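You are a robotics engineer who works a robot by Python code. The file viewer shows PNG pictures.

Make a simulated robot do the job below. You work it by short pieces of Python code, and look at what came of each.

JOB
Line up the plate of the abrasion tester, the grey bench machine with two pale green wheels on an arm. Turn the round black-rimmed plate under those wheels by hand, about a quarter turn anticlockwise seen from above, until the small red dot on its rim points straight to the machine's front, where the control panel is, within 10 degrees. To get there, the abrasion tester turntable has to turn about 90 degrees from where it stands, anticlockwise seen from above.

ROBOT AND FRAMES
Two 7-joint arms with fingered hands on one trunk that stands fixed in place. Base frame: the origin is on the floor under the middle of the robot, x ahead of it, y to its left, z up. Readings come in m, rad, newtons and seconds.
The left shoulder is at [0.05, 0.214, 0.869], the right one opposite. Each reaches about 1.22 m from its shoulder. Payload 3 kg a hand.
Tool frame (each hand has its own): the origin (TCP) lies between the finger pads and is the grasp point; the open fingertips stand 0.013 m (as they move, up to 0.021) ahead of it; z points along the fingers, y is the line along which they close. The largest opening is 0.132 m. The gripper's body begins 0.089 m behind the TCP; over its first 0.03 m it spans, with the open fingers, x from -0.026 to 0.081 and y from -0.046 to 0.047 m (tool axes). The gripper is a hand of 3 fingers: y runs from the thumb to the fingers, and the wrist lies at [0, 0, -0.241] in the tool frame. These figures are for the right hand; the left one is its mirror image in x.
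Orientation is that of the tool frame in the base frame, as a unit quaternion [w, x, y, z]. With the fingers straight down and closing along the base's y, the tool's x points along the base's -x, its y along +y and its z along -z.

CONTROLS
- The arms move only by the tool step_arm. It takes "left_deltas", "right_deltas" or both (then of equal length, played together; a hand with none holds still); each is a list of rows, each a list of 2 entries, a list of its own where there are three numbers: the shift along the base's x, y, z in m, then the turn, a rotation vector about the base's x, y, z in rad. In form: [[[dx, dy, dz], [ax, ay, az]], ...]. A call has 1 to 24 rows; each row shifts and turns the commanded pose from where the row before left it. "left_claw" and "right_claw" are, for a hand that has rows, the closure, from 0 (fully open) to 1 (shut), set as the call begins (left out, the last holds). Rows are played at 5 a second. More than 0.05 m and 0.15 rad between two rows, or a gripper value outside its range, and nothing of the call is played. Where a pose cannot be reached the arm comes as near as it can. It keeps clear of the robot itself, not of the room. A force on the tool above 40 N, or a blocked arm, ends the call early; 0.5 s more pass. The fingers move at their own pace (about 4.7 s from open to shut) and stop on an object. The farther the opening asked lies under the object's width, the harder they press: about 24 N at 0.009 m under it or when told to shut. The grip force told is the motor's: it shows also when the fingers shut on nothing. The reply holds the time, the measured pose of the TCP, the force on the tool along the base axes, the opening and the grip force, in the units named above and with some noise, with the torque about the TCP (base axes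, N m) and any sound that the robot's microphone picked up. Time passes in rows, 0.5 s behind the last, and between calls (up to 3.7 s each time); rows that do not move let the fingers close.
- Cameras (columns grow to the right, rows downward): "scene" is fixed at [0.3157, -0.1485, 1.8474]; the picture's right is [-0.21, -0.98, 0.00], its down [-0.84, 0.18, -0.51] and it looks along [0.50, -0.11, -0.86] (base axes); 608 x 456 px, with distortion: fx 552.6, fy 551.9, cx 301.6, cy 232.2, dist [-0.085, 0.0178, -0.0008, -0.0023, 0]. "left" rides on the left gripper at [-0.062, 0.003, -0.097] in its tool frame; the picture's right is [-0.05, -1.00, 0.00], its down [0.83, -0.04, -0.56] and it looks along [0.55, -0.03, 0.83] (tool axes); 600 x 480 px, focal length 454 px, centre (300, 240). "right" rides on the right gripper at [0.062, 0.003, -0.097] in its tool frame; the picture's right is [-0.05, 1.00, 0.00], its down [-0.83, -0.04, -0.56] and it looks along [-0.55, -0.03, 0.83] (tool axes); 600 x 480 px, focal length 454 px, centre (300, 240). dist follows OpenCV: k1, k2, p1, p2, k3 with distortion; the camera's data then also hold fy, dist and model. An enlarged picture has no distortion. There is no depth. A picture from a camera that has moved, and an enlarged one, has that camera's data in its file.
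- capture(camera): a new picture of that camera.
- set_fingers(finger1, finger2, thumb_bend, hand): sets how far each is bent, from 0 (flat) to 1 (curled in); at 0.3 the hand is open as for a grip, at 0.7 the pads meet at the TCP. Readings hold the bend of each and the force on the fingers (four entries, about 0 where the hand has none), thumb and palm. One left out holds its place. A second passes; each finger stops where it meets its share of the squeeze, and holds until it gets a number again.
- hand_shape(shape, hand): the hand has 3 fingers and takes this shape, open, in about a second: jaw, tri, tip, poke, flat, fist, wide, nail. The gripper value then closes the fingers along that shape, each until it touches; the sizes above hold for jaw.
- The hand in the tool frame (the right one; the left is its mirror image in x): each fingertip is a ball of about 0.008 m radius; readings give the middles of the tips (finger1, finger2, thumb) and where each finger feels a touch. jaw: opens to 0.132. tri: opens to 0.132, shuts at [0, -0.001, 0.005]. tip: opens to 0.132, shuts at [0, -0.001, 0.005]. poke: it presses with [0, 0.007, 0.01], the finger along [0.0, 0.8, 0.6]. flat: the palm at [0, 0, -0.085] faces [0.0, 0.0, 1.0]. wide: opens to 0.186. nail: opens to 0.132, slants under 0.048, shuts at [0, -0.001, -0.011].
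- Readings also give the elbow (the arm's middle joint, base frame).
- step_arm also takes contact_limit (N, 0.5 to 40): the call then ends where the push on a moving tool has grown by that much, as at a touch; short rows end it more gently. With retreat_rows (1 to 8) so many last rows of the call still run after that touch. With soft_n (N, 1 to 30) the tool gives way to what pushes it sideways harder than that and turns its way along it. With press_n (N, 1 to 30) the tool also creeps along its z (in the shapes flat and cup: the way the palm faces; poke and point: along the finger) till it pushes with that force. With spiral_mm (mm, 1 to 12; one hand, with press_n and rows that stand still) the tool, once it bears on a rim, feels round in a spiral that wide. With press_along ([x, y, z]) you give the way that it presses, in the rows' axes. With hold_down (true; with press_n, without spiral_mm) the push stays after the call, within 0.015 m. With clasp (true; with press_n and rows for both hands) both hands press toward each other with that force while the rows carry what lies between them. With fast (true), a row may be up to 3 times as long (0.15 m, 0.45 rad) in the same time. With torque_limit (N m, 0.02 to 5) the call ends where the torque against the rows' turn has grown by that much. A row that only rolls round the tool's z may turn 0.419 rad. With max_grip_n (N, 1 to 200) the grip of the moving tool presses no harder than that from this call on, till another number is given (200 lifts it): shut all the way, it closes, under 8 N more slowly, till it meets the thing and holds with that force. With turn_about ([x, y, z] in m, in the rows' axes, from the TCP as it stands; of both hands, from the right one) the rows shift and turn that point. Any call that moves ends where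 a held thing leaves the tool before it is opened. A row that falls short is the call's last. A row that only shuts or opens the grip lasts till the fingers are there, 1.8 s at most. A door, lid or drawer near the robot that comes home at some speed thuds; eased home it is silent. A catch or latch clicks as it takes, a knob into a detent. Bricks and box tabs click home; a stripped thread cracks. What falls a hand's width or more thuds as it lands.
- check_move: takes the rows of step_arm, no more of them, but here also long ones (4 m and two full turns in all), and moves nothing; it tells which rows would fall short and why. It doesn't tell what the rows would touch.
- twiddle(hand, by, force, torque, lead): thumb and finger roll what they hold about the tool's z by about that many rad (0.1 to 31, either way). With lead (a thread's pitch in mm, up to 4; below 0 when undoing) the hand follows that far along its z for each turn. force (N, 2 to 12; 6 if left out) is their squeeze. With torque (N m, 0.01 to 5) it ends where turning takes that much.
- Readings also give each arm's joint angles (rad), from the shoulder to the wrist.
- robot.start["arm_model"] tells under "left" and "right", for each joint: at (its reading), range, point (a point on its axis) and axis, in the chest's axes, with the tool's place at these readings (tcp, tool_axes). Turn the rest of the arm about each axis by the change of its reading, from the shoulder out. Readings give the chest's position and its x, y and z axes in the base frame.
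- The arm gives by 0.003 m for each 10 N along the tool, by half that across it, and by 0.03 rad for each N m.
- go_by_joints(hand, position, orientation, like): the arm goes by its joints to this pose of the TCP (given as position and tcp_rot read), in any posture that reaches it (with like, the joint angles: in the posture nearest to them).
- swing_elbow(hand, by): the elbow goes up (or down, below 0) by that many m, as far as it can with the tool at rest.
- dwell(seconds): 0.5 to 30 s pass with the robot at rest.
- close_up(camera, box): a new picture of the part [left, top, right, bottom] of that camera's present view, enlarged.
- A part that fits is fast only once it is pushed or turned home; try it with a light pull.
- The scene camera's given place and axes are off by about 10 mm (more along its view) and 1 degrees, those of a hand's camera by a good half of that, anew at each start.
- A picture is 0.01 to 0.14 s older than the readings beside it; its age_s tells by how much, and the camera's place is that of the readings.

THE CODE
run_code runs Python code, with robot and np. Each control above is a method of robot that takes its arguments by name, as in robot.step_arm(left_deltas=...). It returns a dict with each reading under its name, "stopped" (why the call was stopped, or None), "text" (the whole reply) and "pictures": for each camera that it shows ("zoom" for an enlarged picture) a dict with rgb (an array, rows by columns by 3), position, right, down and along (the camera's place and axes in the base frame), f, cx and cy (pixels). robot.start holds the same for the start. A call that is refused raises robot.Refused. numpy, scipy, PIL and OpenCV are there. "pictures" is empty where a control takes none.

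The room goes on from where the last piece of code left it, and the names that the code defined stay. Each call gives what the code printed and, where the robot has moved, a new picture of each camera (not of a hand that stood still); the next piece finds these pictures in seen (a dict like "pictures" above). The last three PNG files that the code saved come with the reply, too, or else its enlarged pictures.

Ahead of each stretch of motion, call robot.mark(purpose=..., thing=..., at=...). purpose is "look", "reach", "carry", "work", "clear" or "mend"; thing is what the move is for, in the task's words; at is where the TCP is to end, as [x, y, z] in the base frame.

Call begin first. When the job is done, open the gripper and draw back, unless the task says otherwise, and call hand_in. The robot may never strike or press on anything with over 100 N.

Request:
begin()

```text
The code runs in /workdir/runs/start0.
t: 0.0
left_position: [0.4205, 0.117, 1.2111]
left_tcp_rot: [0.001, 0.081, 0.997, 0.0]
left_wrist_force: [0.0, 0.2, -0.5]
left_torque: [0.04, -0.01, 0.02]
left_opening: 0.1317
left_finger_force: 0.1
left_shape: jaw
left_bend: [0.3, 0.3, 0.3]
left_finger forces: [0.0, 0.0, 0.1, 0.0, 0.1, 0.1]
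left_fingertips: [[-0.0123, 0.0744, 0.0053], [0.0125, 0.0745, 0.0053], [-0.0001, -0.075, 0.0041]]
left_joint angles: [-0.208, -0.002, -0.026, 0.332, 0.054, 0.607, 1.628]
left_elbow: [0.1749, 0.1713, 1.5074]
right_position: [0.4549, -0.2778, 1.1773]
right_tcp_rot: [0.0, 0.081, 0.997, 0.0]
right_wrist_force: [-0.4, 0.1, -0.3]
right_torque: [0.0, 0.01, 0.01]
right_opening: 0.1319
right_finger_force: 0.1
right_shape: jaw
right_bend: [0.3, 0.3, 0.3]
right_finger forces: [0.1, 0.1, 0.0, 0.0, 0.1, 0.0]
right_fingertips: [[0.0128, 0.0736, 0.005], [-0.0127, 0.0732, 0.0046], [-0.0001, -0.0748, 0.0042]]
right_joint angles: [0.099, 0.014, 0.037, 0.346, -0.075, 0.572, -1.522]
right_elbow: [0.2055, -0.2501, 1.4956]
chest position: [0.001, 0.0006, 0.9538]
chest axes: [[1.0, 0.0, 0.0], [0.0, 1.0, 0.0], [0.0, 0.0, 1.0]]
at 0 s; pictures: scene, right, left
```

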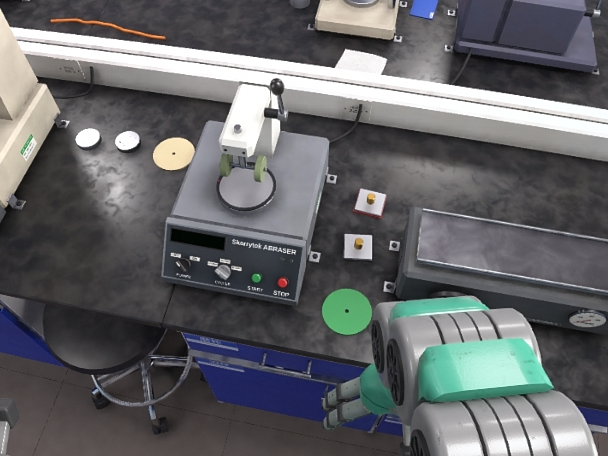

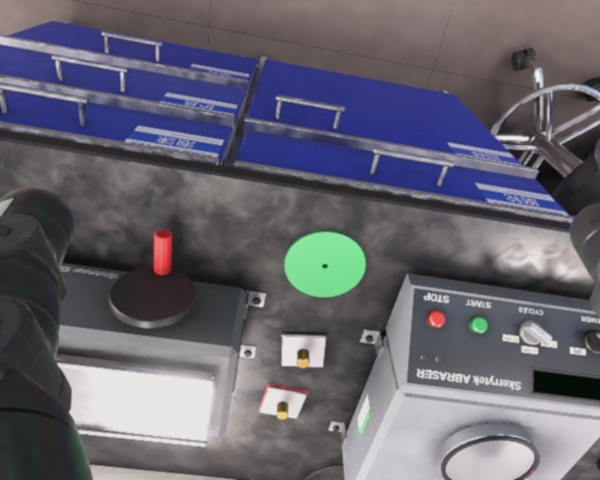

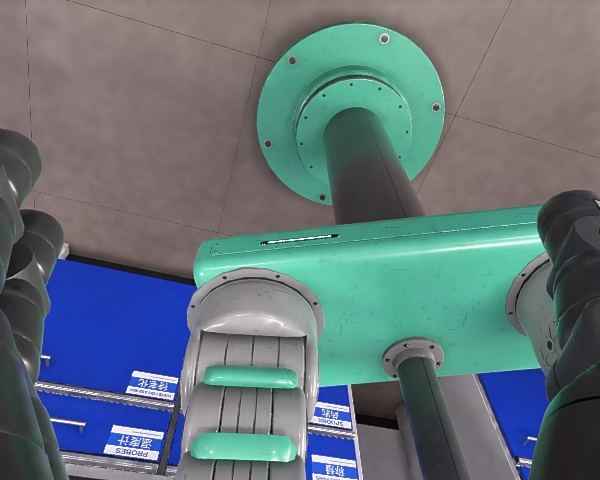

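```python
from PIL import Image
print(robot.start.keys())
for k,p in robot.start['pictures'].items():
    print(k,{a:(b if a!='rgb' else b.shape) for a,b in p.items()})
print(robot.start['arm_model'])
z1=robot.close_up(camera='scene',box=[150,70,350,320])['pictures']
z2=robot.close_up(camera='scene',box=[200,140,296,220])['pictures']
z3=robot.close_up(camera='right',box=[420,380,560,480])['pictures']
for n,z in zip('abc',[z1,z2,z3]):
    p=z['zoom'];print({a:(b if a!='rgb' else b.shape) for a,b in p.items()})
    Image.fromarray(p['rgb']).save(n+'.png')
```

```text
dict_keys(['stopped', 'text', 't', 'left_position', 'left_tcp_rot', 'left_wrist_force', 'left_torque', 'left_opening', 'left_finger_force', 'left_shape', 'left_bend', 'left_finger forces', 'left_fingertips', 'left_joint angles', 'left_elbow', 'right_position', 'right_tcp_rot', 'right_wrist_force', 'right_torque', 'right_opening', 'right_finger_force', 'right_shape', 'right_bend', 'right_finger forces', 'right_fingertips', 'right_joint angles', 'right_elbow', 'chest position', 'chest axes', 'pictures', 'arm_model'])
scene {'position': array([ 0.3157, -0.1485,  1.8474]), 'right': array([-0.2064, -0.9785,  0.    ]), 'down': array([-0.8392,  0.177 , -0.5142]), 'along': array([ 0.5031, -0.1061, -0.8577]), 'f': 552.6, 'cx': 301.6, 'cy': 232.2, 'fy': 551.9, 'dist': array([-0.085 ,  0.0178, -0.0008, -0.0023,  0.    ]), 'model': 'radial', 'age_s': 0.048, 'rgb': (456, 608, 3)}
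right {'position': array([ 0.3939, -0.2665,  1.2745]), 'right': array([ 0.211 ,  0.9775, -0.0022]), 'down': array([ 0.8136, -0.1744,  0.5546]), 'along': array([ 0.5417, -0.1188, -0.8321]), 'f': 453.7, 'cx': 300.0, 'cy': 240.0, 'age_s': 0.026, 'rgb': (480, 600, 3)}
left {'position': array([0.4814, 0.1095, 1.3082]), 'right': array([-1.088e-01, -9.940e-01, -5.000e-04]), 'down': array([-0.8264,  0.0902,  0.5557]), 'along': array([-0.5523,  0.0609, -0.8314]), 'f': 453.7, 'cx': 300.0, 'cy': 240.0, 'age_s': 0.052, 'rgb': (480, 600, 3)}
{'left': {'at': [-0.20787, -0.00262, -0.02601, 0.33179, 0.05358, 0.6072, 1.62926], 'range': [[-2.46091, 2.46091], [-0.41888, 0.64577], [-0.62832, 0.62832], [-0.29671, 0.64577], [-2.86234, 2.86234], [-0.68068, 0.68068], [-3.00197, 3.00197]], 'point': [[0.05, 0.2138, -0.085], [0.0494, 0.2139, 0.1515], [0.0479, 0.2122, 0.303], [0.1753, 0.1721, 0.552], [0.2469, 0.1561, 0.5708], [0.4202, 0.1172, 0.4984], [0.4202, 0.1172, 0.4384]], 'axis': [[0.0, 0.0, 1.0], [0.619, 2.9355, 0.0], [-1.9569, 0.4126, -0.0156], [0.8226, 3.909, 0.2078], [-0.9452, 0.2121, -0.2482], [0.6569, 2.9272, 0.0], [0.0001, 0.0, 1.0]], 'slides': [False, False, False, False, False, False, False], 'tcp': [0.4202, 0.1172, 0.2571], 'tool_axes': [[-0.9869, 0.1616, 0.0001], [0.1616, 0.9869, 0.0], [-0.0001, 0.0, -1.0]]}, 'right': {'at': [0.09983, 0.01449, 0.03683, 0.34558, -0.07435, 0.57177, -1.52245], 'range': [[-2.46091, 2.46091], [-0.41888, 0.64577], [-0.62832, 0.62832], [-0.29671, 0.64577], [-2.86234, 2.86234], [-0.68068, 0.68068], [-3.00197, 3.00197]], 'point': [[0.05, -0.2137, -0.085], [0.0533, -0.2141, 0.1515], [0.0595, -0.2175, 0.3028], [0.2065, -0.2503, 0.5399], [0.281, -0.2588, 0.5508], [0.4546, -0.2787, 0.4652], [0.4546, -0.2787, 0.4052]], 'axis': [[0.0, 0.0, -1.0], [0.2992, 2.985,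 0.0], [1.9882, -0.1993, -0.0865], [0.4106, 3.968, 0.2942], [0.9831, -0.1124, 0.1443], [0.3408, 2.9806, 0.0], [0.0002, 0.0, -1.0]], 'slides': [False, False, False, False, False, False, False], 'tcp': [0.4547, -0.2787, 0.2238], 'tool_axes': [[-0.9869, 0.1614, -0.0002], [0.1614, 0.9869, 0.0], [0.0002, 0.0, -1.0]]}}
{'position': array([ 0.3157, -0.1485,  1.8474]), 'right': array([-0.2064, -0.9785,  0.    ]), 'down': array([-0.8392,  0.177 , -0.5142]), 'along': array([ 0.5031, -0.1061, -0.8577]), 'f': 993.0, 'cx': 397.6, 'cy': 295.0, 'age_s': 0.048, 'rgb': (454, 608, 3)}
{'position': array([ 0.3157, -0.1485,  1.8474]), 'right': array([-0.2064, -0.9785,  0.    ]), 'down': array([-0.8392,  0.177 , -0.5142]), 'along': array([ 0.5031, -0.1061, -0.8577]), 'f': 3119.9, 'cx': 607.5, 'cy': 523.2, 'age_s': 0.048, 'rgb': (454, 608, 3)}
{'position': array([ 0.3939, -0.2665,  1.2745]), 'right': array([ 0.211 ,  0.9775, -0.0022]), 'down': array([ 0.8136, -0.1744,  0.5546]), 'along': array([ 0.5417, -0.1188, -0.8321]), 'f': 1944.3, 'cx': -514.3, 'cy': -548.6, 'age_s': 0.026, 'rgb': (480, 600, 3)}
at 0 s; pictures: a.png, b.png, c.png
```

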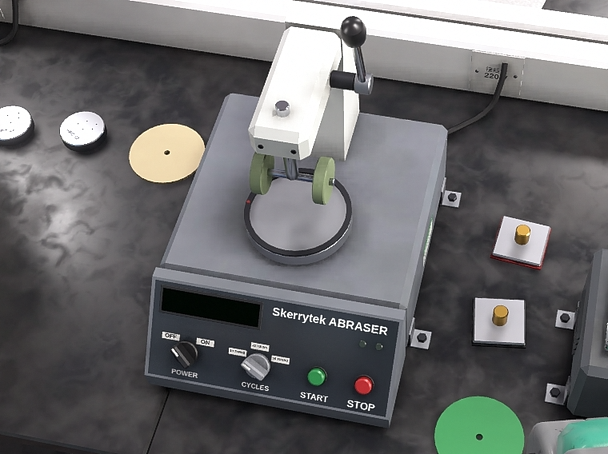

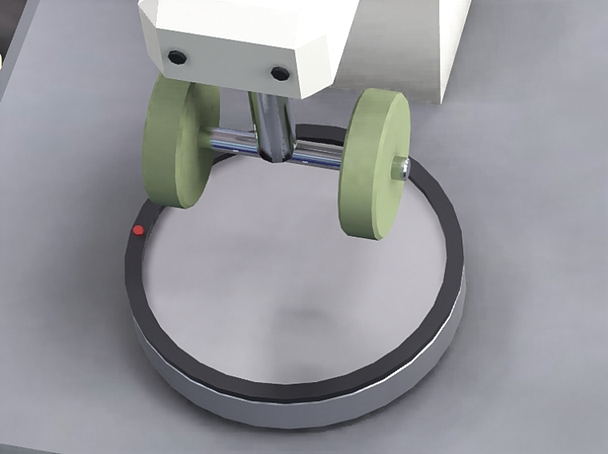

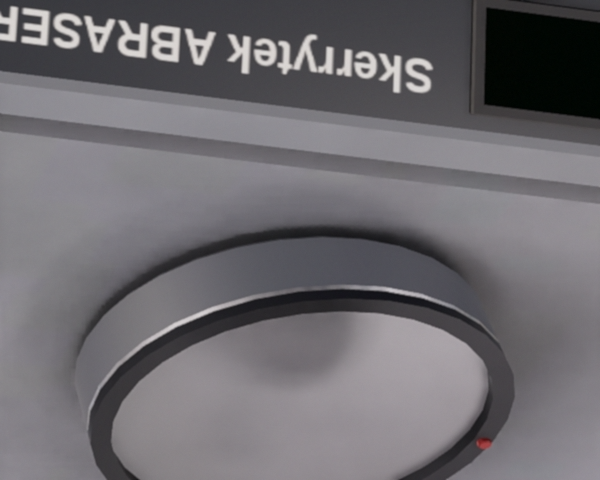

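```python
import cv2
def ray(p,uv):
    u,v=uv
    if 'dist' in p:
        K=np.array([[p['f'],0,p['cx']],[0,p.get('fy',p['f']),p['cy']],[0,0,1.]])
        x,y=cv2.undistortPoints(np.array([[[u,v]]],float),K,np.array(p['dist']))[0,0]
    else:
        x=(u-p['cx'])/p['f'];y=(v-p['cy'])/p['f']
    d=p['along']+x*p['right']+y*p['down']
    return np.array(p['position']),d/np.linalg.norm(d)
def tri(*rs):
    A=np.zeros((3,3));b=np.zeros(3)
    for o,d in rs:
        M=np.eye(3)-np.outer(d,d);A+=M;b+=M@o
    x=np.linalg.solve(A,b)
    return x,[np.linalg.norm(np.cross(x-o,d)) for o,d in rs]
def onz(p,uv,z):
    o,d=ray(p,uv);return o+d*(z-o[2])/d[2]
def proj(p,X):
    X=np.atleast_2d(X)-p['position']
    x=X@p['right']/(X@p['along']);y=X@p['down']/(X@p['along'])
    if 'dist' in p:
        k1,k2,p1,p2,k3=p['dist'];r2=x*x+y*y;s=1+k1*r2+k2*r2*r2
        x,y=x*s+2*p1*x*y+p2*(r2+2*x*x),y*s+p1*(r2+2*y*y)+2*p2*x*y
    return np.c_[p['cx']+p['f']*x,p['cy']+p.get('fy',p['f'])*y]
np.set_printoptions(precision=4,suppress=True)
A0,B0,C0=z1['zoom'],z2['zoom'],z3['zoom']
S0=robot.start['pictures']['scene'];R0=robot.start['pictures']['right']
print('dot',tri(ray(B0,(138.5,230)),ray(C0,(484.5,443.5))))
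print('green',tri(ray(A0,(316,376)),ray(R0,(479,325))))
print('red',tri(ray(A0,(363.5,384.5)),ray(R0,(436,319))))
print('disc',tri(ray(A0,(479,437)),ray(R0,(325,266))))
print('brass',tri(ray(A0,(501,310)),ray(R0,(303,362))))
print('brass2',tri(ray(A0,(523,230)),ray(R0,(282,414))))
def zoom(cam,box,name=None,up=1):
    p=robot.close_up(camera=cam,box=box)['pictures']['zoom']
    if name:
        im=Image.fromarray(p['rgb'])
        if up!=1: im=im.resize((im.width*up,im.height*up),Image.LANCZOS)
        im.save(name)
    return p
D0=zoom('right',[330,260,600,480],'a.png',2)
E0=zoom('scene',[150,190,320,318],'b.png',2)
F0=zoom('scene',[190,70,330,180],'c.png',2)
```

```text
dot (array([ 0.9666, -0.1158,  0.9821]), [np.float64(0.0075974743811720435), np.float64(0.0075974743811719455)])
green (array([ 0.7795, -0.1556,  0.9167]), [np.float64(0.005406193688312395), np.float64(0.005406193688312303)])
red (array([ 0.7593, -0.2016,  0.9181]), [np.float64(0.0057284984021549485), np.float64(0.005728498402154842)])
disc (array([ 0.6962, -0.3103,  0.8746]), [np.float64(0.006514017732730617), np.float64(0.006514017732730586)])
brass (array([ 0.8405, -0.3691,  0.8764]), [np.float64(0.009509845795007313), np.float64(0.009509845795007285)])
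brass2 (array([ 0.9443, -0.423 ,  0.8729]), [np.float64(0.010422199497738874), np.float64(0.010422199497739076)])
at 0 s; pictures: a.png, b.png, c.png
```

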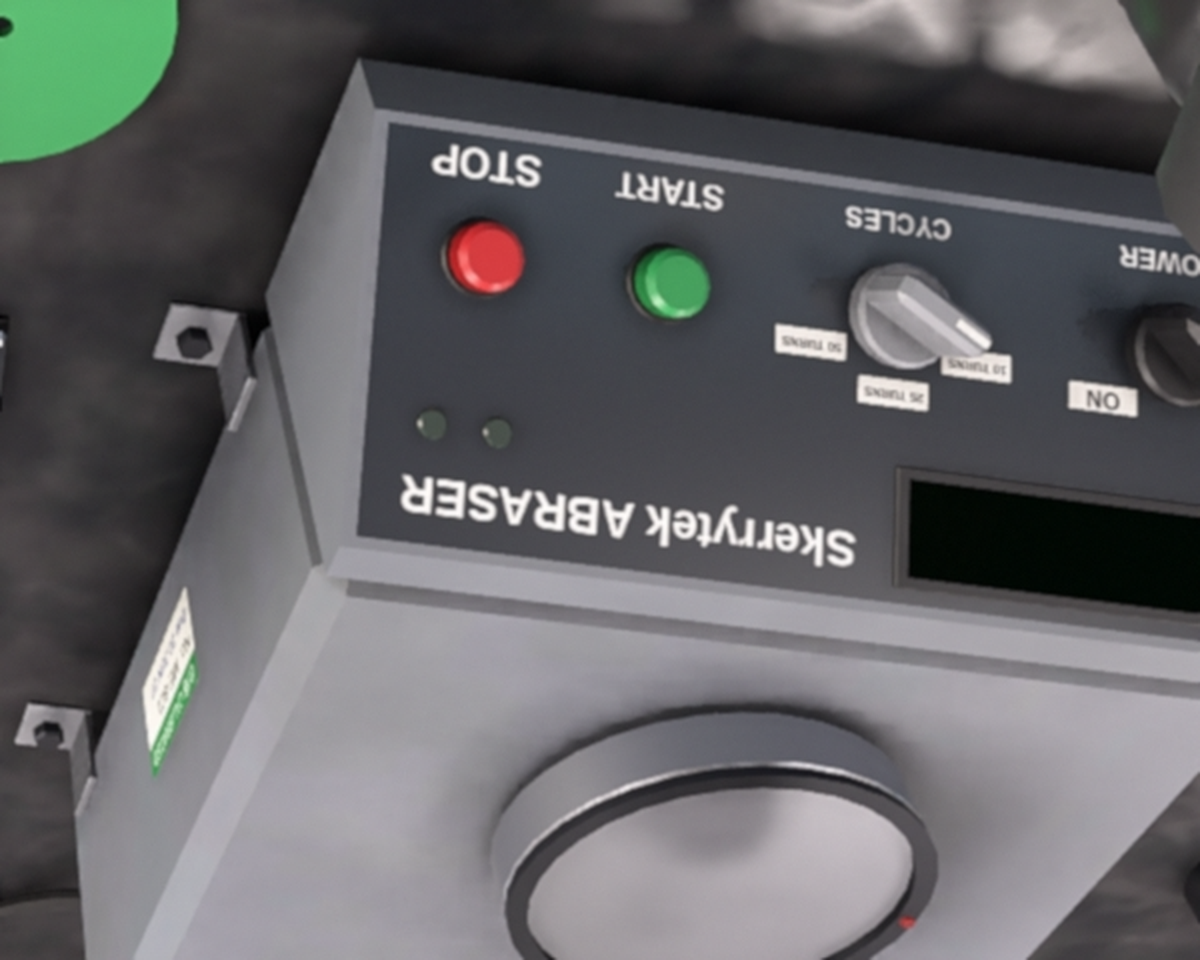

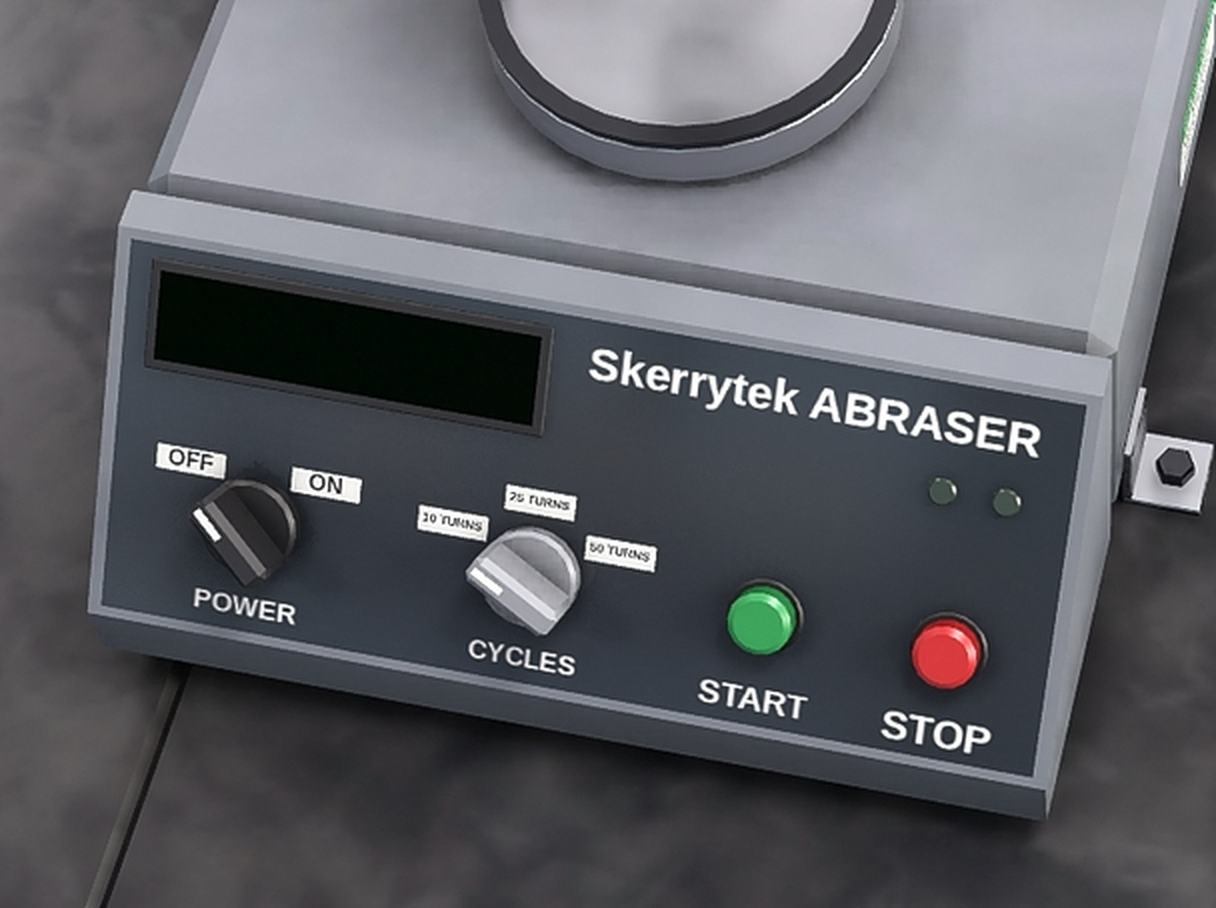

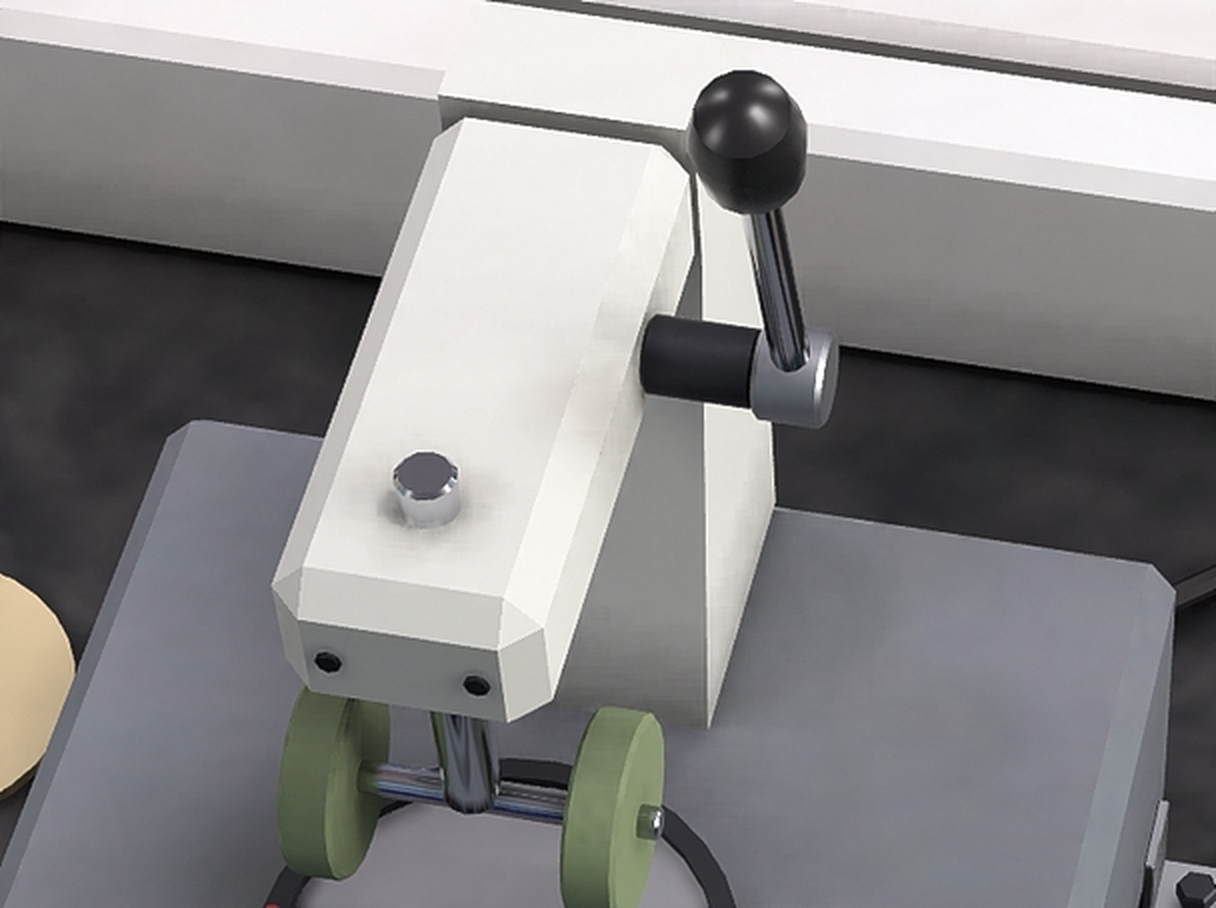

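```python
from scipy.optimize import least_squares
from scipy.spatial.transform import Rotation as Rot
def h(uv): return ((uv[0]+.5)/2-.5,(uv[1]+.5)/2-.5)
def adj(p,e):
    q=dict(p);R=Rot.from_rotvec(e[3:6]).as_matrix()
    q['position']=p['position']+e[:3]
    for k in('right','down','along'):q[k]=R@p[k]
    return q
pairs={'red':((487,256),(945,656)),'green':((673,282),(761,622)),'led1':((431,424),(1007,502)),'led2':((497,433),(943,491)),
'ptr':((357,535),(1086,405)),'pbr':((389,123),(1034,776)),'dtr':((908,578),(540,336)),'dbr':((911,479),(531,426)),'bbr':((360,59),(1046,820)),
'tfr':((346,597),(1087,332)),'bolt':((194,343),(1176,464)),'l25':((893,393),(540,502)),'l50':((811,342),(620,554)),'on':((1103,398),(326,485))}
obs={k:[(D0,h(a),1),(E0,h(b),0)] for k,(a,b) in pairs.items()}
obs['dot']=[(C0,(484.5,443.5),1),(B0,(138.5,230),0)]
obs['disc']=[(R0,(325,266),1),(A0,(479,437),0)]
obs['bolt2']=[(D0,h((48,735)),1),(A0,(452.5,197.5),0)]
names=list(obs)
# rim outer top edge points
rimB=[(125,270),(130,300),(150,340),(200,381),(280,399),(360,390),(420,355),(455,305),(464,260),(455,215),(430,175),(320,124),(140,210)]
rimBin=[(142,265),(150,305),(180,348),(230,375),(290,384),(350,375),(410,340),(440,295),(447,255),(438,215),(415,183)]
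rimCin=[(111,432),(125,395),(170,357),(240,325),(330,311),(400,318),(460,343),(488,385),(120,465)]
def res(x):
    es=[x[:6],x[6:12]];yaw=x[12];P=dict(zip(names,x[13:].reshape(-1,3)))
    r=[]
    for k in names:
        for p,uv,c in obs[k]:
            r+=list((proj(adj(p,es[c]),P[k])[0]-uv)/p['f']/0.0008)
    r+=list(es[0][:3]/0.008)+list(es[0][3:]/0.012)+list(es[1][:3]/0.004)+list(es[1][3:]/0.007)
    lat=np.array([-np.sin(yaw),np.cos(yaw),0]) # machine's left seen from the front
    def online(P0,d,p,uv,c):
        o,dd=ray(adj(p,es[c]),uv);n=np.cross(P0-o,d);n/=np.linalg.norm(n);return dd@n/0.0008
    back=np.array([np.cos(yaw),np.sin(yaw),0])
    r+=[online(P['ptr'],lat,E0,h((131,239)),0),online(P['pbr'],lat,E0,h((103,604)),0),online(P['tfr'],lat,E0,h((169,174)),0),
        online(P['tfr'],lat,D0,h((1199,697)),1),online(P['pbr'],lat,D0,h((1160,231)),1),
        online(P['tfr'],back,F0,h((1152,563)),0),online(P['tfr'],back,D0,h((167,958)),1)]
    for a,b in[('red','green'),('led1','led2')]:
        r+=[(P[a]-P[b])[2]/0.0005,(P[a]-P[b])@back/0.0005]
    r+=[(P['bolt']-P['bolt2'])[2]/0.0005,(P['bolt']-P['bolt2'])@lat/0.0005,(P['ptr']-P['pbr'])@lat/0.0003]
    return np.array(r)
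x0=np.r_[np.zeros(12),-0.4,np.concatenate([tri(*[ray(p,uv) for p,uv,c in obs[k]])[0] for k in names])]
s=least_squares(res,x0);x=s.x
cov=np.linalg.inv(s.jac.T@s.jac);sd=np.sqrt(np.diag(cov))
print(s.cost,x[:12],np.degrees(x[12]),np.degrees(sd[12]))
for i,k in enumerate(names):print(k,x[13+3*i:16+3*i],sd[13+3*i:16+3*i])
eS,eR,yaw=x[:6],x[6:12],x[12];P=dict(zip(names,x[13:].reshape(-1,3)))
def circ(pts):
    pts=np.array(pts)[:,:2];s=least_squares(lambda c:np.linalg.norm(pts-c[:2],axis=1)-c[2],[*pts.mean(0),.05]);return s.x,np.abs(s.fun).max()
zt=P['dot'][2]-0.001
print(circ([onz(adj(B0,eS),u,zt) for u in rimB]),circ([onz(adj(B0,eS),u,zt) for u in rimBin]),circ([onz(adj(C0,eR),u,zt) for u in rimCin]))
Image.fromarray(B0['rgb']).resize((1216,908),Image.LANCZOS).save('a.png')
```

```text
4.392339033921398 [ 0.002   0.0016 -0.0001  0.0087 -0.0068  0.013  -0.0005 -0.0004  0.
  0.0034 -0.0049 -0.0041] -22.770797585903985 0.37568261704092765
red [ 0.7828 -0.1919  0.8943] [0.0082 0.0049 0.0092]
green [ 0.8029 -0.1443  0.8943] [0.0085 0.0051 0.0092]
led1 [ 0.8105 -0.2148  0.923 ] [0.0085 0.0049 0.0087]
led2 [ 0.8175 -0.1983  0.923 ] [0.0086 0.0049 0.0087]
ptr [ 0.8246 -0.2391  0.9428] [0.0088 0.0049 0.0085]
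pbr [ 0.7548 -0.2098  0.8679] [0.0079 0.0048 0.0097]
dtr [ 0.8768 -0.0986  0.9403] [0.0095 0.0056 0.0084]
dbr [ 0.8596 -0.0918  0.923 ] [0.0093 0.0056 0.0087]
bbr [ 0.7517 -0.2125  0.8439] [0.0082 0.0048 0.0105]
tfr [ 0.8456 -0.2443  0.9451] [0.0091 0.0049 0.0085]
bolt [ 0.8574 -0.2718  0.839 ] [0.0099 0.0052 0.0108]
l25 [ 0.8453 -0.0903  0.906 ] [0.0091 0.0056 0.009 ]
l50 [ 0.8289 -0.1095  0.8988] [0.0089 0.0054 0.0091]
on [ 0.8644 -0.0326  0.9022] [0.0094 0.0062 0.009 ]
dot [ 0.991  -0.1039  0.9705] [0.0113 0.0059 0.0082]
disc [ 0.7249 -0.3079  0.8364] [0.0082 0.0049 0.0111]
bolt2 [ 1.0472 -0.3513  0.8391] [0.0133 0.0062 0.0108]
(array([ 0.9683, -0.156 ,  0.059 ]), np.float64(0.0011849900851776812)) (array([ 0.9683, -0.156 ,  0.0527]), np.float64(0.000708355583672049)) (array([ 0.9672, -0.1565,  0.0521]), np.float64(0.00048411397744366896))
at 0 s; pictures: a.png
```

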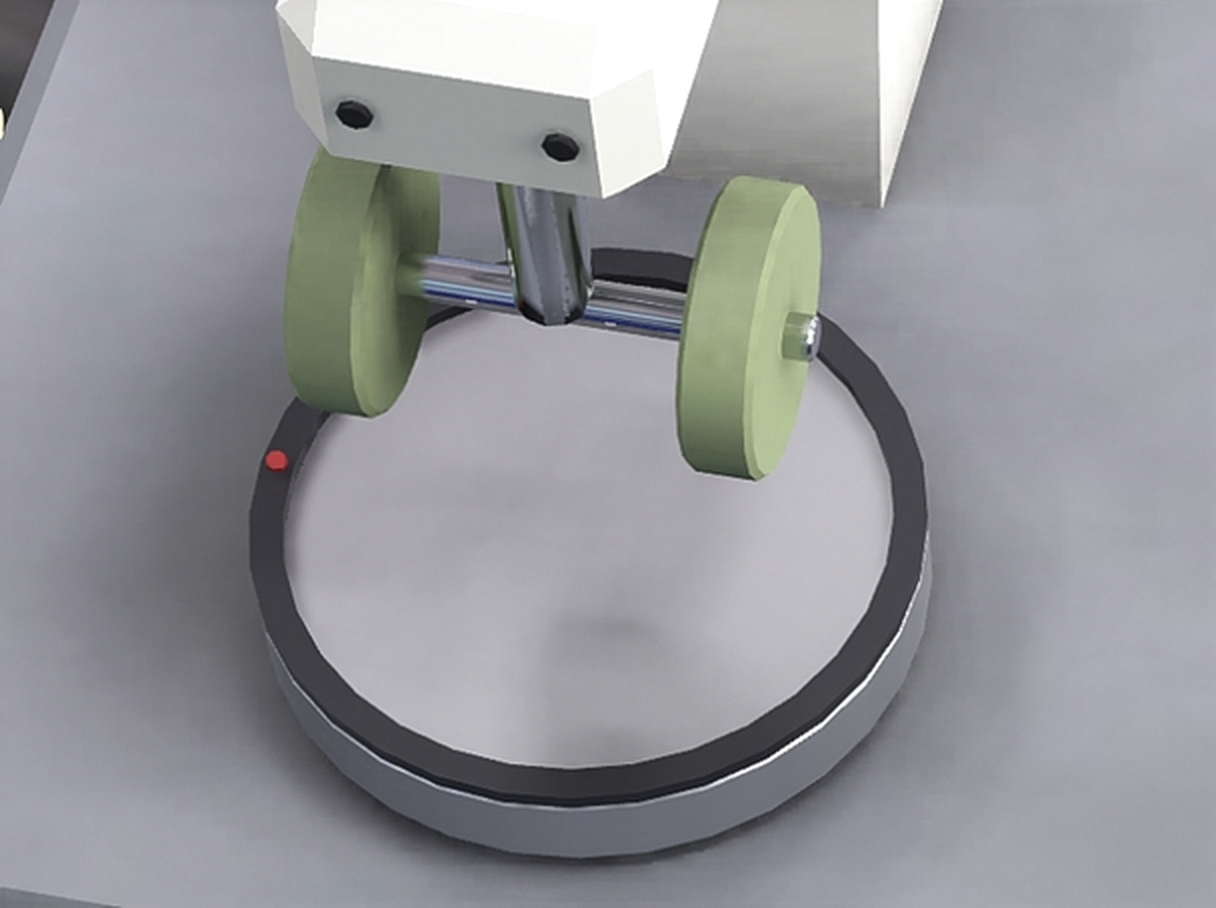

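```python
Cc=np.array([0.968,-0.156,0.969])
back=np.array([np.cos(yaw),np.sin(yaw),0]);lat=np.array([-np.sin(yaw),np.cos(yaw),0]);up=np.array([0,0,1.])
def onlat(p,uv,l):
    o,d=ray(p,uv);t=(l-(o-Cc)@lat)/(d@lat);X=o+t*d-Cc;return np.array([X@back,X@lat,X[2]])
Bs=adj(B0,eS);Fs=adj(F0,eS)
print('axle mid',onlat(Bs,h((553,295)),0))
print('head front bottom mid',onlat(Bs,h((465,175)),0))
print('top knob',onlat(Fs,h((426,476)),0))
def onback(p,uv,l):
    o,d=ray(p,uv);t=(l-(o-Cc)@back)/(d@back);X=o+t*d-Cc;return np.array([X@back,X@lat,X[2]])
for n,uv in[('axle',(553,295)),('axle end',(812,337)),('wheel r top',(775,182)),('wheel r bot',(755,478))]:print(n,onback(Bs,h(uv),0))
print('top knob base',onback(Fs,h((430,505)),0))
zz=onback(Fs,h((430,505)),0)[2]+Cc[2]
for uv in[(303,567),(503,596)]:
    X=onz(Fs,h(uv),zz)-Cc;print('head top front',X@back,X@lat,X[2])
for uv in [(329,153),(603,197),(589,99)]:print('head front',onback(Bs,h(uv),-0.035))
X=onz(Bs,h((882,207)),0.945)-Cc;print('column',X@back,X@lat)
def Rq(q):return Rot.from_quat([q[1],q[2],q[3],q[0]])
def qR(R):q=R.as_quat();return [q[3],q[0],q[1],q[2]]
AM=robot.start['arm_model'];chest=np.array(robot.start['chest position'])
import inspect
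print([m for m in dir(robot) if not m.startswith('_')])
```

```text
axle mid [-0.0009 -0.      0.0646]
head front bottom mid [-0.0286  0.      0.1289]
top knob [0.0022 0.     0.1673]
axle [-0.      0.0004  0.0634]
axle end [-0.     -0.0436  0.0631]
wheel r top [ 0.     -0.0401  0.1023]
wheel r bot [ 0.     -0.0308  0.0209]
top knob base [ 0.     -0.0007  0.1609]
head top front -0.021559263326428713 0.020835855985952285 0.1609483060153324
head top front -0.021120307558987986 -0.022069398147348717 0.1609483060153324
head front [-0.035   0.0187  0.1374]
head front [-0.035  -0.0244  0.1372]
head front [-0.035  -0.0244  0.1601]
column 0.0962272450229117 -0.027847407665498904
['Refused', 'start']
at 0 s; pictures: none, as the robot has not moved
```

```python
def toolR(th,roll,dyaw=0):
    th,roll,dyaw=np.radians([th,roll,dyaw])
    z=np.cos(th)*back-np.sin(th)*up;y=lat.copy();x=np.cross(y,z)
    R=Rot.from_matrix(np.c_[x,y,z])
    return Rot.from_rotvec(up*dyaw)*R*Rot.from_rotvec([0,0,-roll])
def rows_from(ps,Rs):
    return [[list(map(float,ps[i+1]-ps[i])),list(map(float,(Rs[i+1]*Rs[i].inv()).as_rotvec()))] for i in range(len(ps)-1)]
def arcpt(a,r=0.044,C=None):
    C=Cc if C is None else C
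    a=np.radians(a);return C+r*(-np.cos(a)*back-np.sin(a)*lat)  # a=0 front, anticlockwise positive
Rw=toolR(36,15);print(Rw.as_matrix())
p0=np.array(robot.start['left_position']);Q0=Rq(robot.start['left_tcp_rot'])
pc=arcpt(-45)+up*0.011
pre=pc-0.06*back+0.06*up
ps=[p0,pre,pc]+[arcpt(a)+up*0.011 for a in(-20,0,20,45)]
r=robot.check_move(left_deltas=rows_from(ps,[Q0]+[Rw]*6));print(pre,r['text'])
```

```text
[[-0.6237  0.2336  0.746 ]
 [-0.0189  0.9495 -0.3131]
 [-0.7815 -0.2094 -0.5878]]
[ 0.896 -0.092  1.04 ] every row is in reach
left fingertips at the last pose, as now bent (base frame): [[0.955, -0.104, 0.971], [0.94, -0.104, 0.952], [0.912, -0.245, 0.993]]
at 0 s; pictures: scene
```

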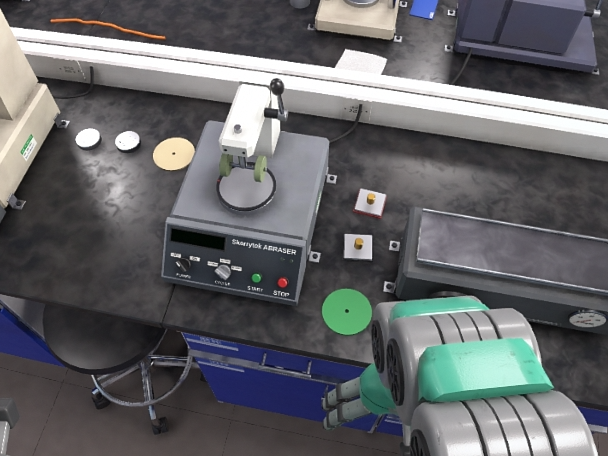

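```python
robot.mark(purpose='reach',thing='round black-rimmed plate of the abrasion tester',at=[float(v) for v in pc])
r=robot.hand_shape(shape='poke',hand='left');print(r['text'])
```

```text
t: 1.6
left_position: [0.4205, 0.117, 1.2111]
left_tcp_rot: [0.001, 0.081, 0.997, 0.0]
left_wrist_force: [0.3, -0.6, -0.9]
left_torque: [-0.02, 0.0, 0.02]
left_opening: 0.0
left_finger_force: 0.1
left_shape: poke
left_bend: [0.73, 0.73, 1.0]
left_finger forces: [0.0, 0.1, 0.0, 0.0, 0.0, 0.0]
left_fingertips: [[-0.0124, 0.0157, -0.0186], [0.0119, 0.0148, -0.0177], [-0.0004, 0.0249, -0.0147]]
left_joint angles: [-0.208, -0.002, -0.026, 0.332, 0.054, 0.607, 1.628]
left_elbow: [0.1749, 0.1713, 1.5074]
right_position: [0.4549, -0.2778, 1.1773]
right_tcp_rot: [0.0, 0.081, 0.997, 0.0]
right_wrist_force: [0.1, -0.1, 1.2]
right_torque: [0.01, -0.01, -0.01]
right_opening: 0.1319
right_finger_force: 0.0
right_shape: jaw
right_bend: [0.3, 0.3, 0.3]
right_finger forces: [0.1, 0.1, 0.0, 0.1, 0.1, 0.0]
right_fingertips: [[0.0128, 0.0736, 0.005], [-0.0127, 0.0732, 0.0046], [-0.0001, -0.0748, 0.0042]]
right_joint angles: [0.099, 0.014, 0.037, 0.346, -0.075, 0.572, -1.522]
right_elbow: [0.2068, -0.2482, 1.4948]
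chest position: [0.001, 0.0006, 0.9538]
chest axes: [[1.0, 0.0, 0.0], [0.0, 1.0, 0.0], [0.0, 0.0, 1.0]]
at 2 s; pictures: scene, left
```

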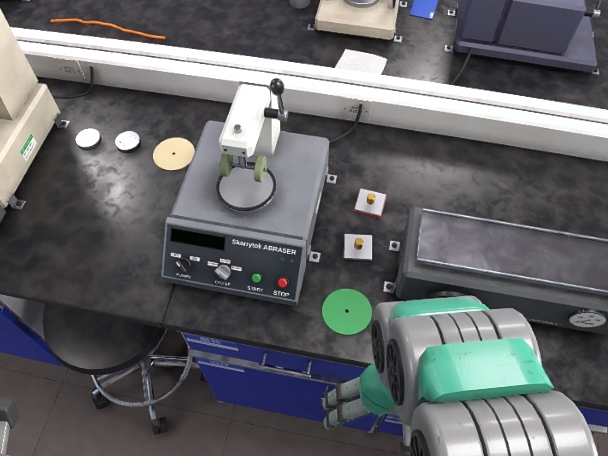

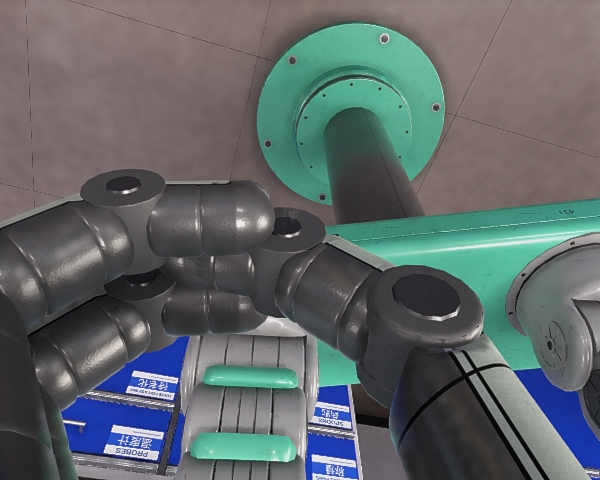

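```python
r=robot.capture(camera='left');print(r['text'])
L=r['pictures']['left']
p0=np.array(r.get('left_position',p0));
def intool(p,uv,xt,pos,Q):
    o,d=ray(p,uv);o=Q.inv().apply(o-pos);d=Q.inv().apply(d);return o+d*(xt-o[0])/d[0]
for n,uv,xt in[('thumb pip',(425,297),-0.012),('thumb dip',(287,226),-0.0095),('f dip',(123,186),-0.022),('f tip',(240,215),-0.012),('f2 dip',(140,277),0.003)]:
    print(n,intool(L,uv,xt,p0,Q0))
im=L['rgb'].copy()
if 'left_fingertips' in r:
    for u in proj(L,p0+Q0.apply(r['left_fingertips'])):cv2.circle(im,tuple(int(v) for v in u),4,(255,0,0),-1)
Image.fromarray(im).save('a.png')
```

```text
taken
thumb pip [-0.012  -0.0213 -0.0387]
thumb dip [-0.0095  0.0025 -0.0142]
f dip [-0.022   0.0326 -0.023 ]
f tip [-0.012   0.0125 -0.0147]
f2 dip [ 0.003   0.0345 -0.0183]
at 2 s; pictures: a.png
```

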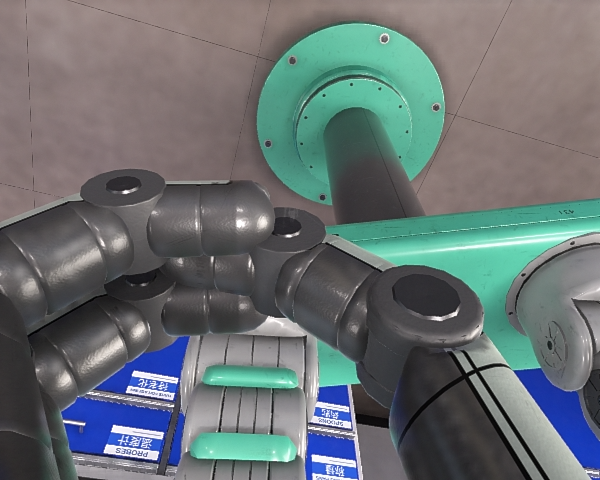

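```python
def show(r,hand='left'):
    print('t',r['t'],'stopped',r['stopped'])
    for k in r:
        if k.startswith(hand):print(' ',k,r[k])
    for l in r['text'].split('\n'):
        if not l.startswith(('left_','right_','chest','t:')):print(' |',l)
r=robot.set_fingers(thumb_bend=0.5,hand='left');show(r)
```

```text
t 2.9 stopped None
  left_position [0.4205, 0.117, 1.2111]
  left_tcp_rot [0.001, 0.081, 0.997, 0.0]
  left_wrist_force [-0.4, 0.4, 0.0]
  left_mean force [0.35, -0.28, 0.0]
  left_torque [-0.02, 0.0, 0.0]
  left_opening 0.0
  left_finger_force 0.2
  left_shape fingers
  left_bend [0.75, 0.75, 0.98]
  left_finger forces [0.0, 0.1, 0.1, 0.0, 0.0, 0.0]
  left_fingertips [[-0.0119, 0.0142, -0.0241], [0.0113, 0.014, -0.0242], [-0.0005, 0.023, -0.0239]]
  left_joint angles [-0.208, -0.002, -0.026, 0.332, 0.054, 0.607, 1.628]
  left_elbow [0.1749, 0.1713, 1.5074]
at 3 s; pictures: scene
```

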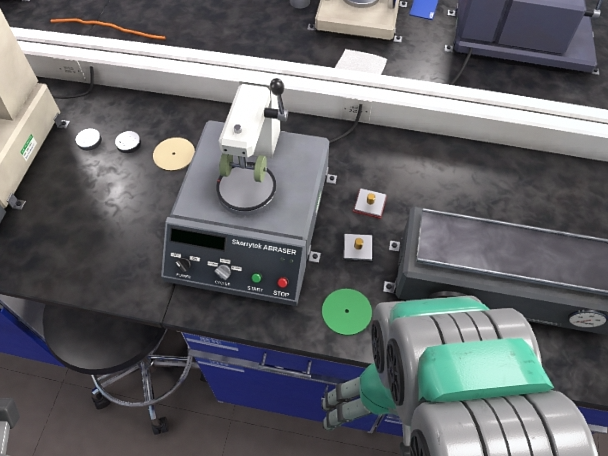

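```python
r=robot.capture(camera='left');print(r.keys(),r['text'])
Image.fromarray(r['pictures']['left']['rgb']).resize((1200,960),Image.LANCZOS).save('a.png')
r=robot.check_move(left_deltas=[[[0,0,0],[0,0,0]]]);print(r['text'])
```

```text
dict_keys(['stopped', 'text', 'taken', 'pictures']) taken
every row is in reach
left fingertips at the last pose, as now bent (base frame): [[0.434, 0.129, 1.235], [0.411, 0.133, 1.235], [0.424, 0.14, 1.235]]
at 3 s; pictures: scene, a.png
```

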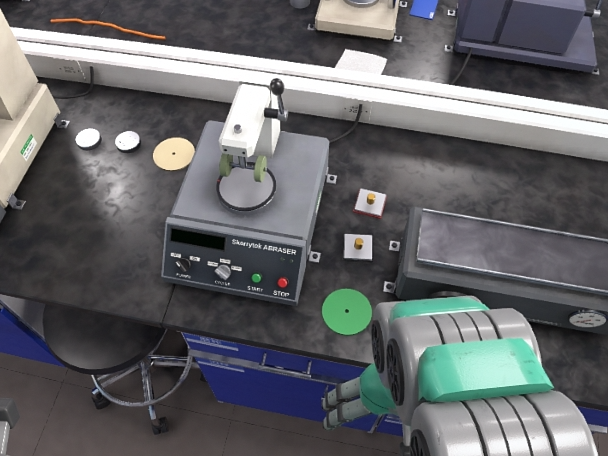

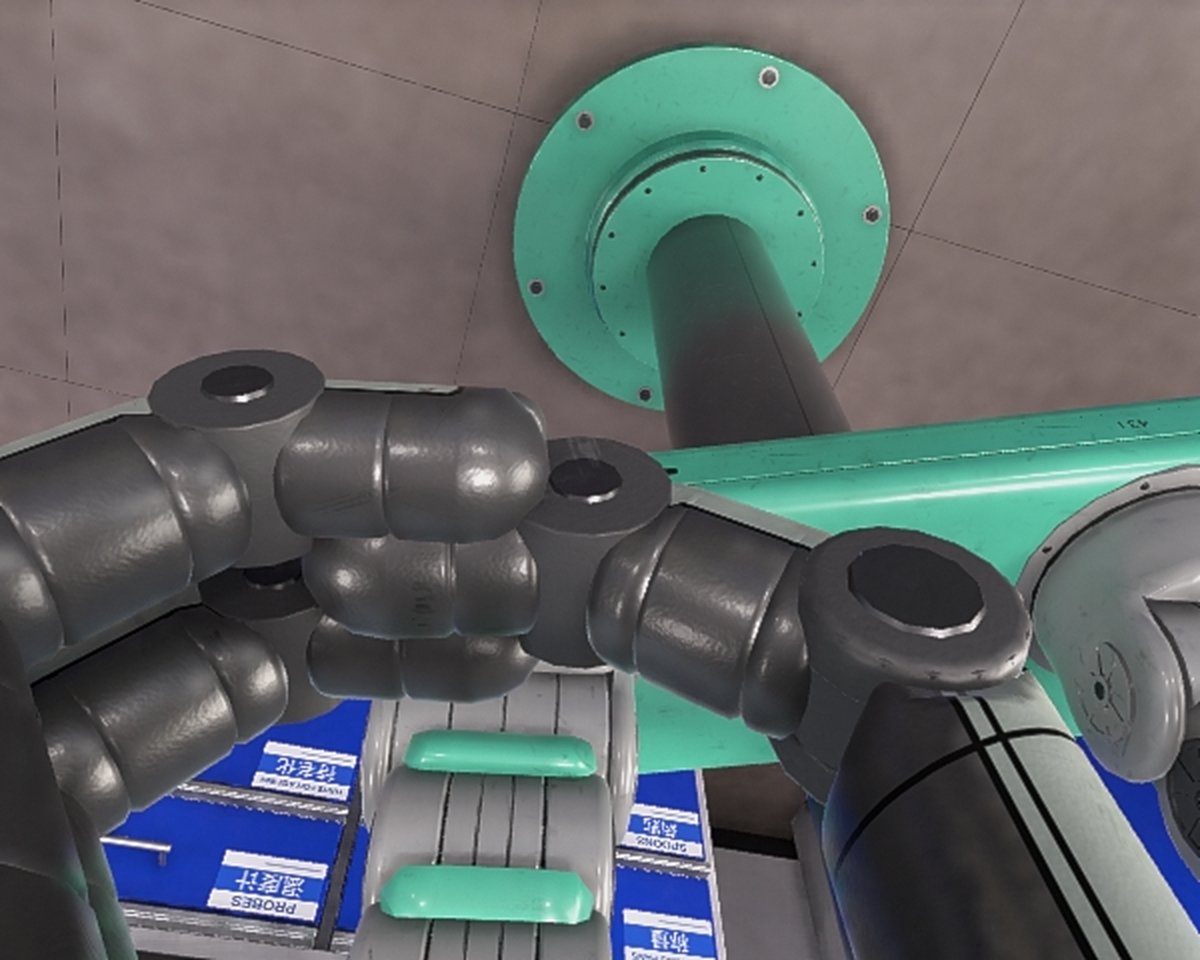

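```python
from scipy.spatial.transform import Slerp
Rw=toolR(40,-15)
tipT=np.array([0,-0.04,0.012])
pc=arcpt(-45)+up*0.005-Rw.apply(tipT)
pre=pc-0.06*back+0.06*up
def ease(n):
    t=np.linspace(0,1,n+1);return 0.5-0.5*np.cos(np.pi*t)
def line(p0,Q0,p1,Q1,n):
    s=ease(n);sl=Slerp([0,1],Rot.concatenate([Q0,Q1]))
    return rows_from([p0+(p1-p0)*t for t in s],[sl(min(max(t,0),1)) for t in s])
rows=line(p0,Q0,pre,Rw,20)
c=robot.check_move(left_deltas=rows);print(pre,c['text'],max(np.linalg.norm(a) for a,b in rows))
if c['text'].startswith('every row'):
    robot.mark(purpose='reach',thing='round black-rimmed plate of the abrasion tester',at=[float(v) for v in pre])
    r=robot.step_arm(left_deltas=rows);show(r);r1=r
```

```text
[ 0.9086 -0.0554  1.0496] every row is in reach
left fingertips at the last pose, as now bent (base frame): [[0.905, -0.043, 1.077], [0.893, -0.031, 1.059], [0.904, -0.03, 1.07]] 0.042417163957573466
t 7.2 stopped None
  left_position [0.9092, -0.0549, 1.0502]
  left_tcp_rot [0.421, 0.294, 0.858, -0.028]
  left_wrist_force [0.0, 0.4, -0.2]
  left_torque [-0.01, -0.01, 0.0]
  left_opening 0.0
  left_finger_force 0.1
  left_shape fingers
  left_bend [0.75, 0.75, 0.97]
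  left_finger forces [0.1, 0.0, 0.0, 0.0, 0.0, 0.0]
  left_fingertips [[-0.0119, 0.0142, -0.0241], [0.0113, 0.014, -0.0242], [-0.0005, 0.023, -0.0239]]
  left_joint angles [-0.365, 0.276, 0.073, 0.237, 0.093, 0.168, 1.059]
  left_elbow [0.4785, 0.0975, 1.3009]
  left joints allow a turn about the tool's z of [4.014, -1.92]
 | left joints allow a turn about the tool's z of: [4.014, -1.92]
at 7 s; pictures: scene, left
```

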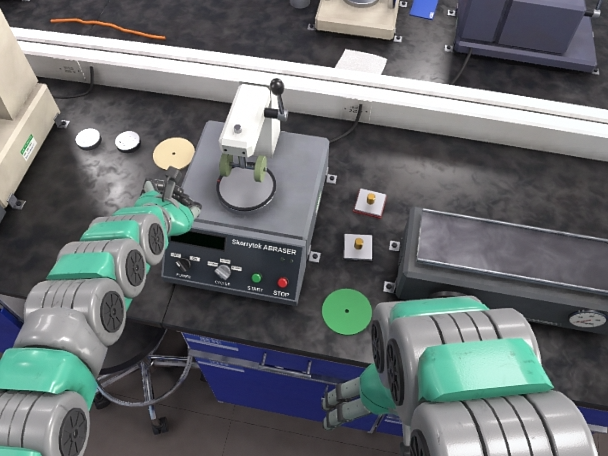

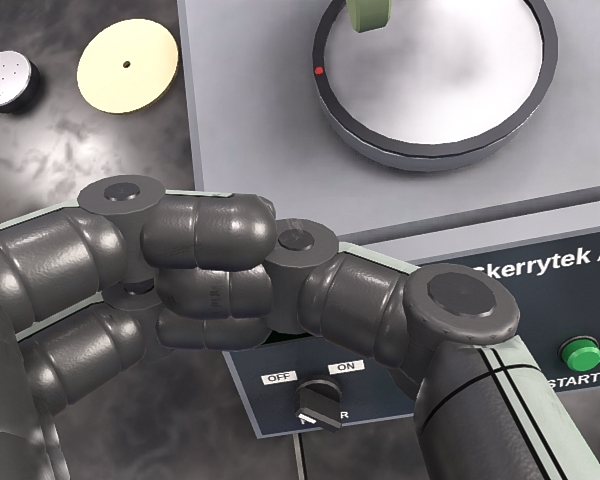

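```python
L1=seen['left']
G1=zoom('left',[295,0,575,224],'a.png',2)
H1=zoom('left',[230,220,600,480],'b.png',2)
I1=zoom('scene',[110,120,290,255],'c.png',2)
```

```text
at 7 s; pictures: a.png, b.png, c.png
```

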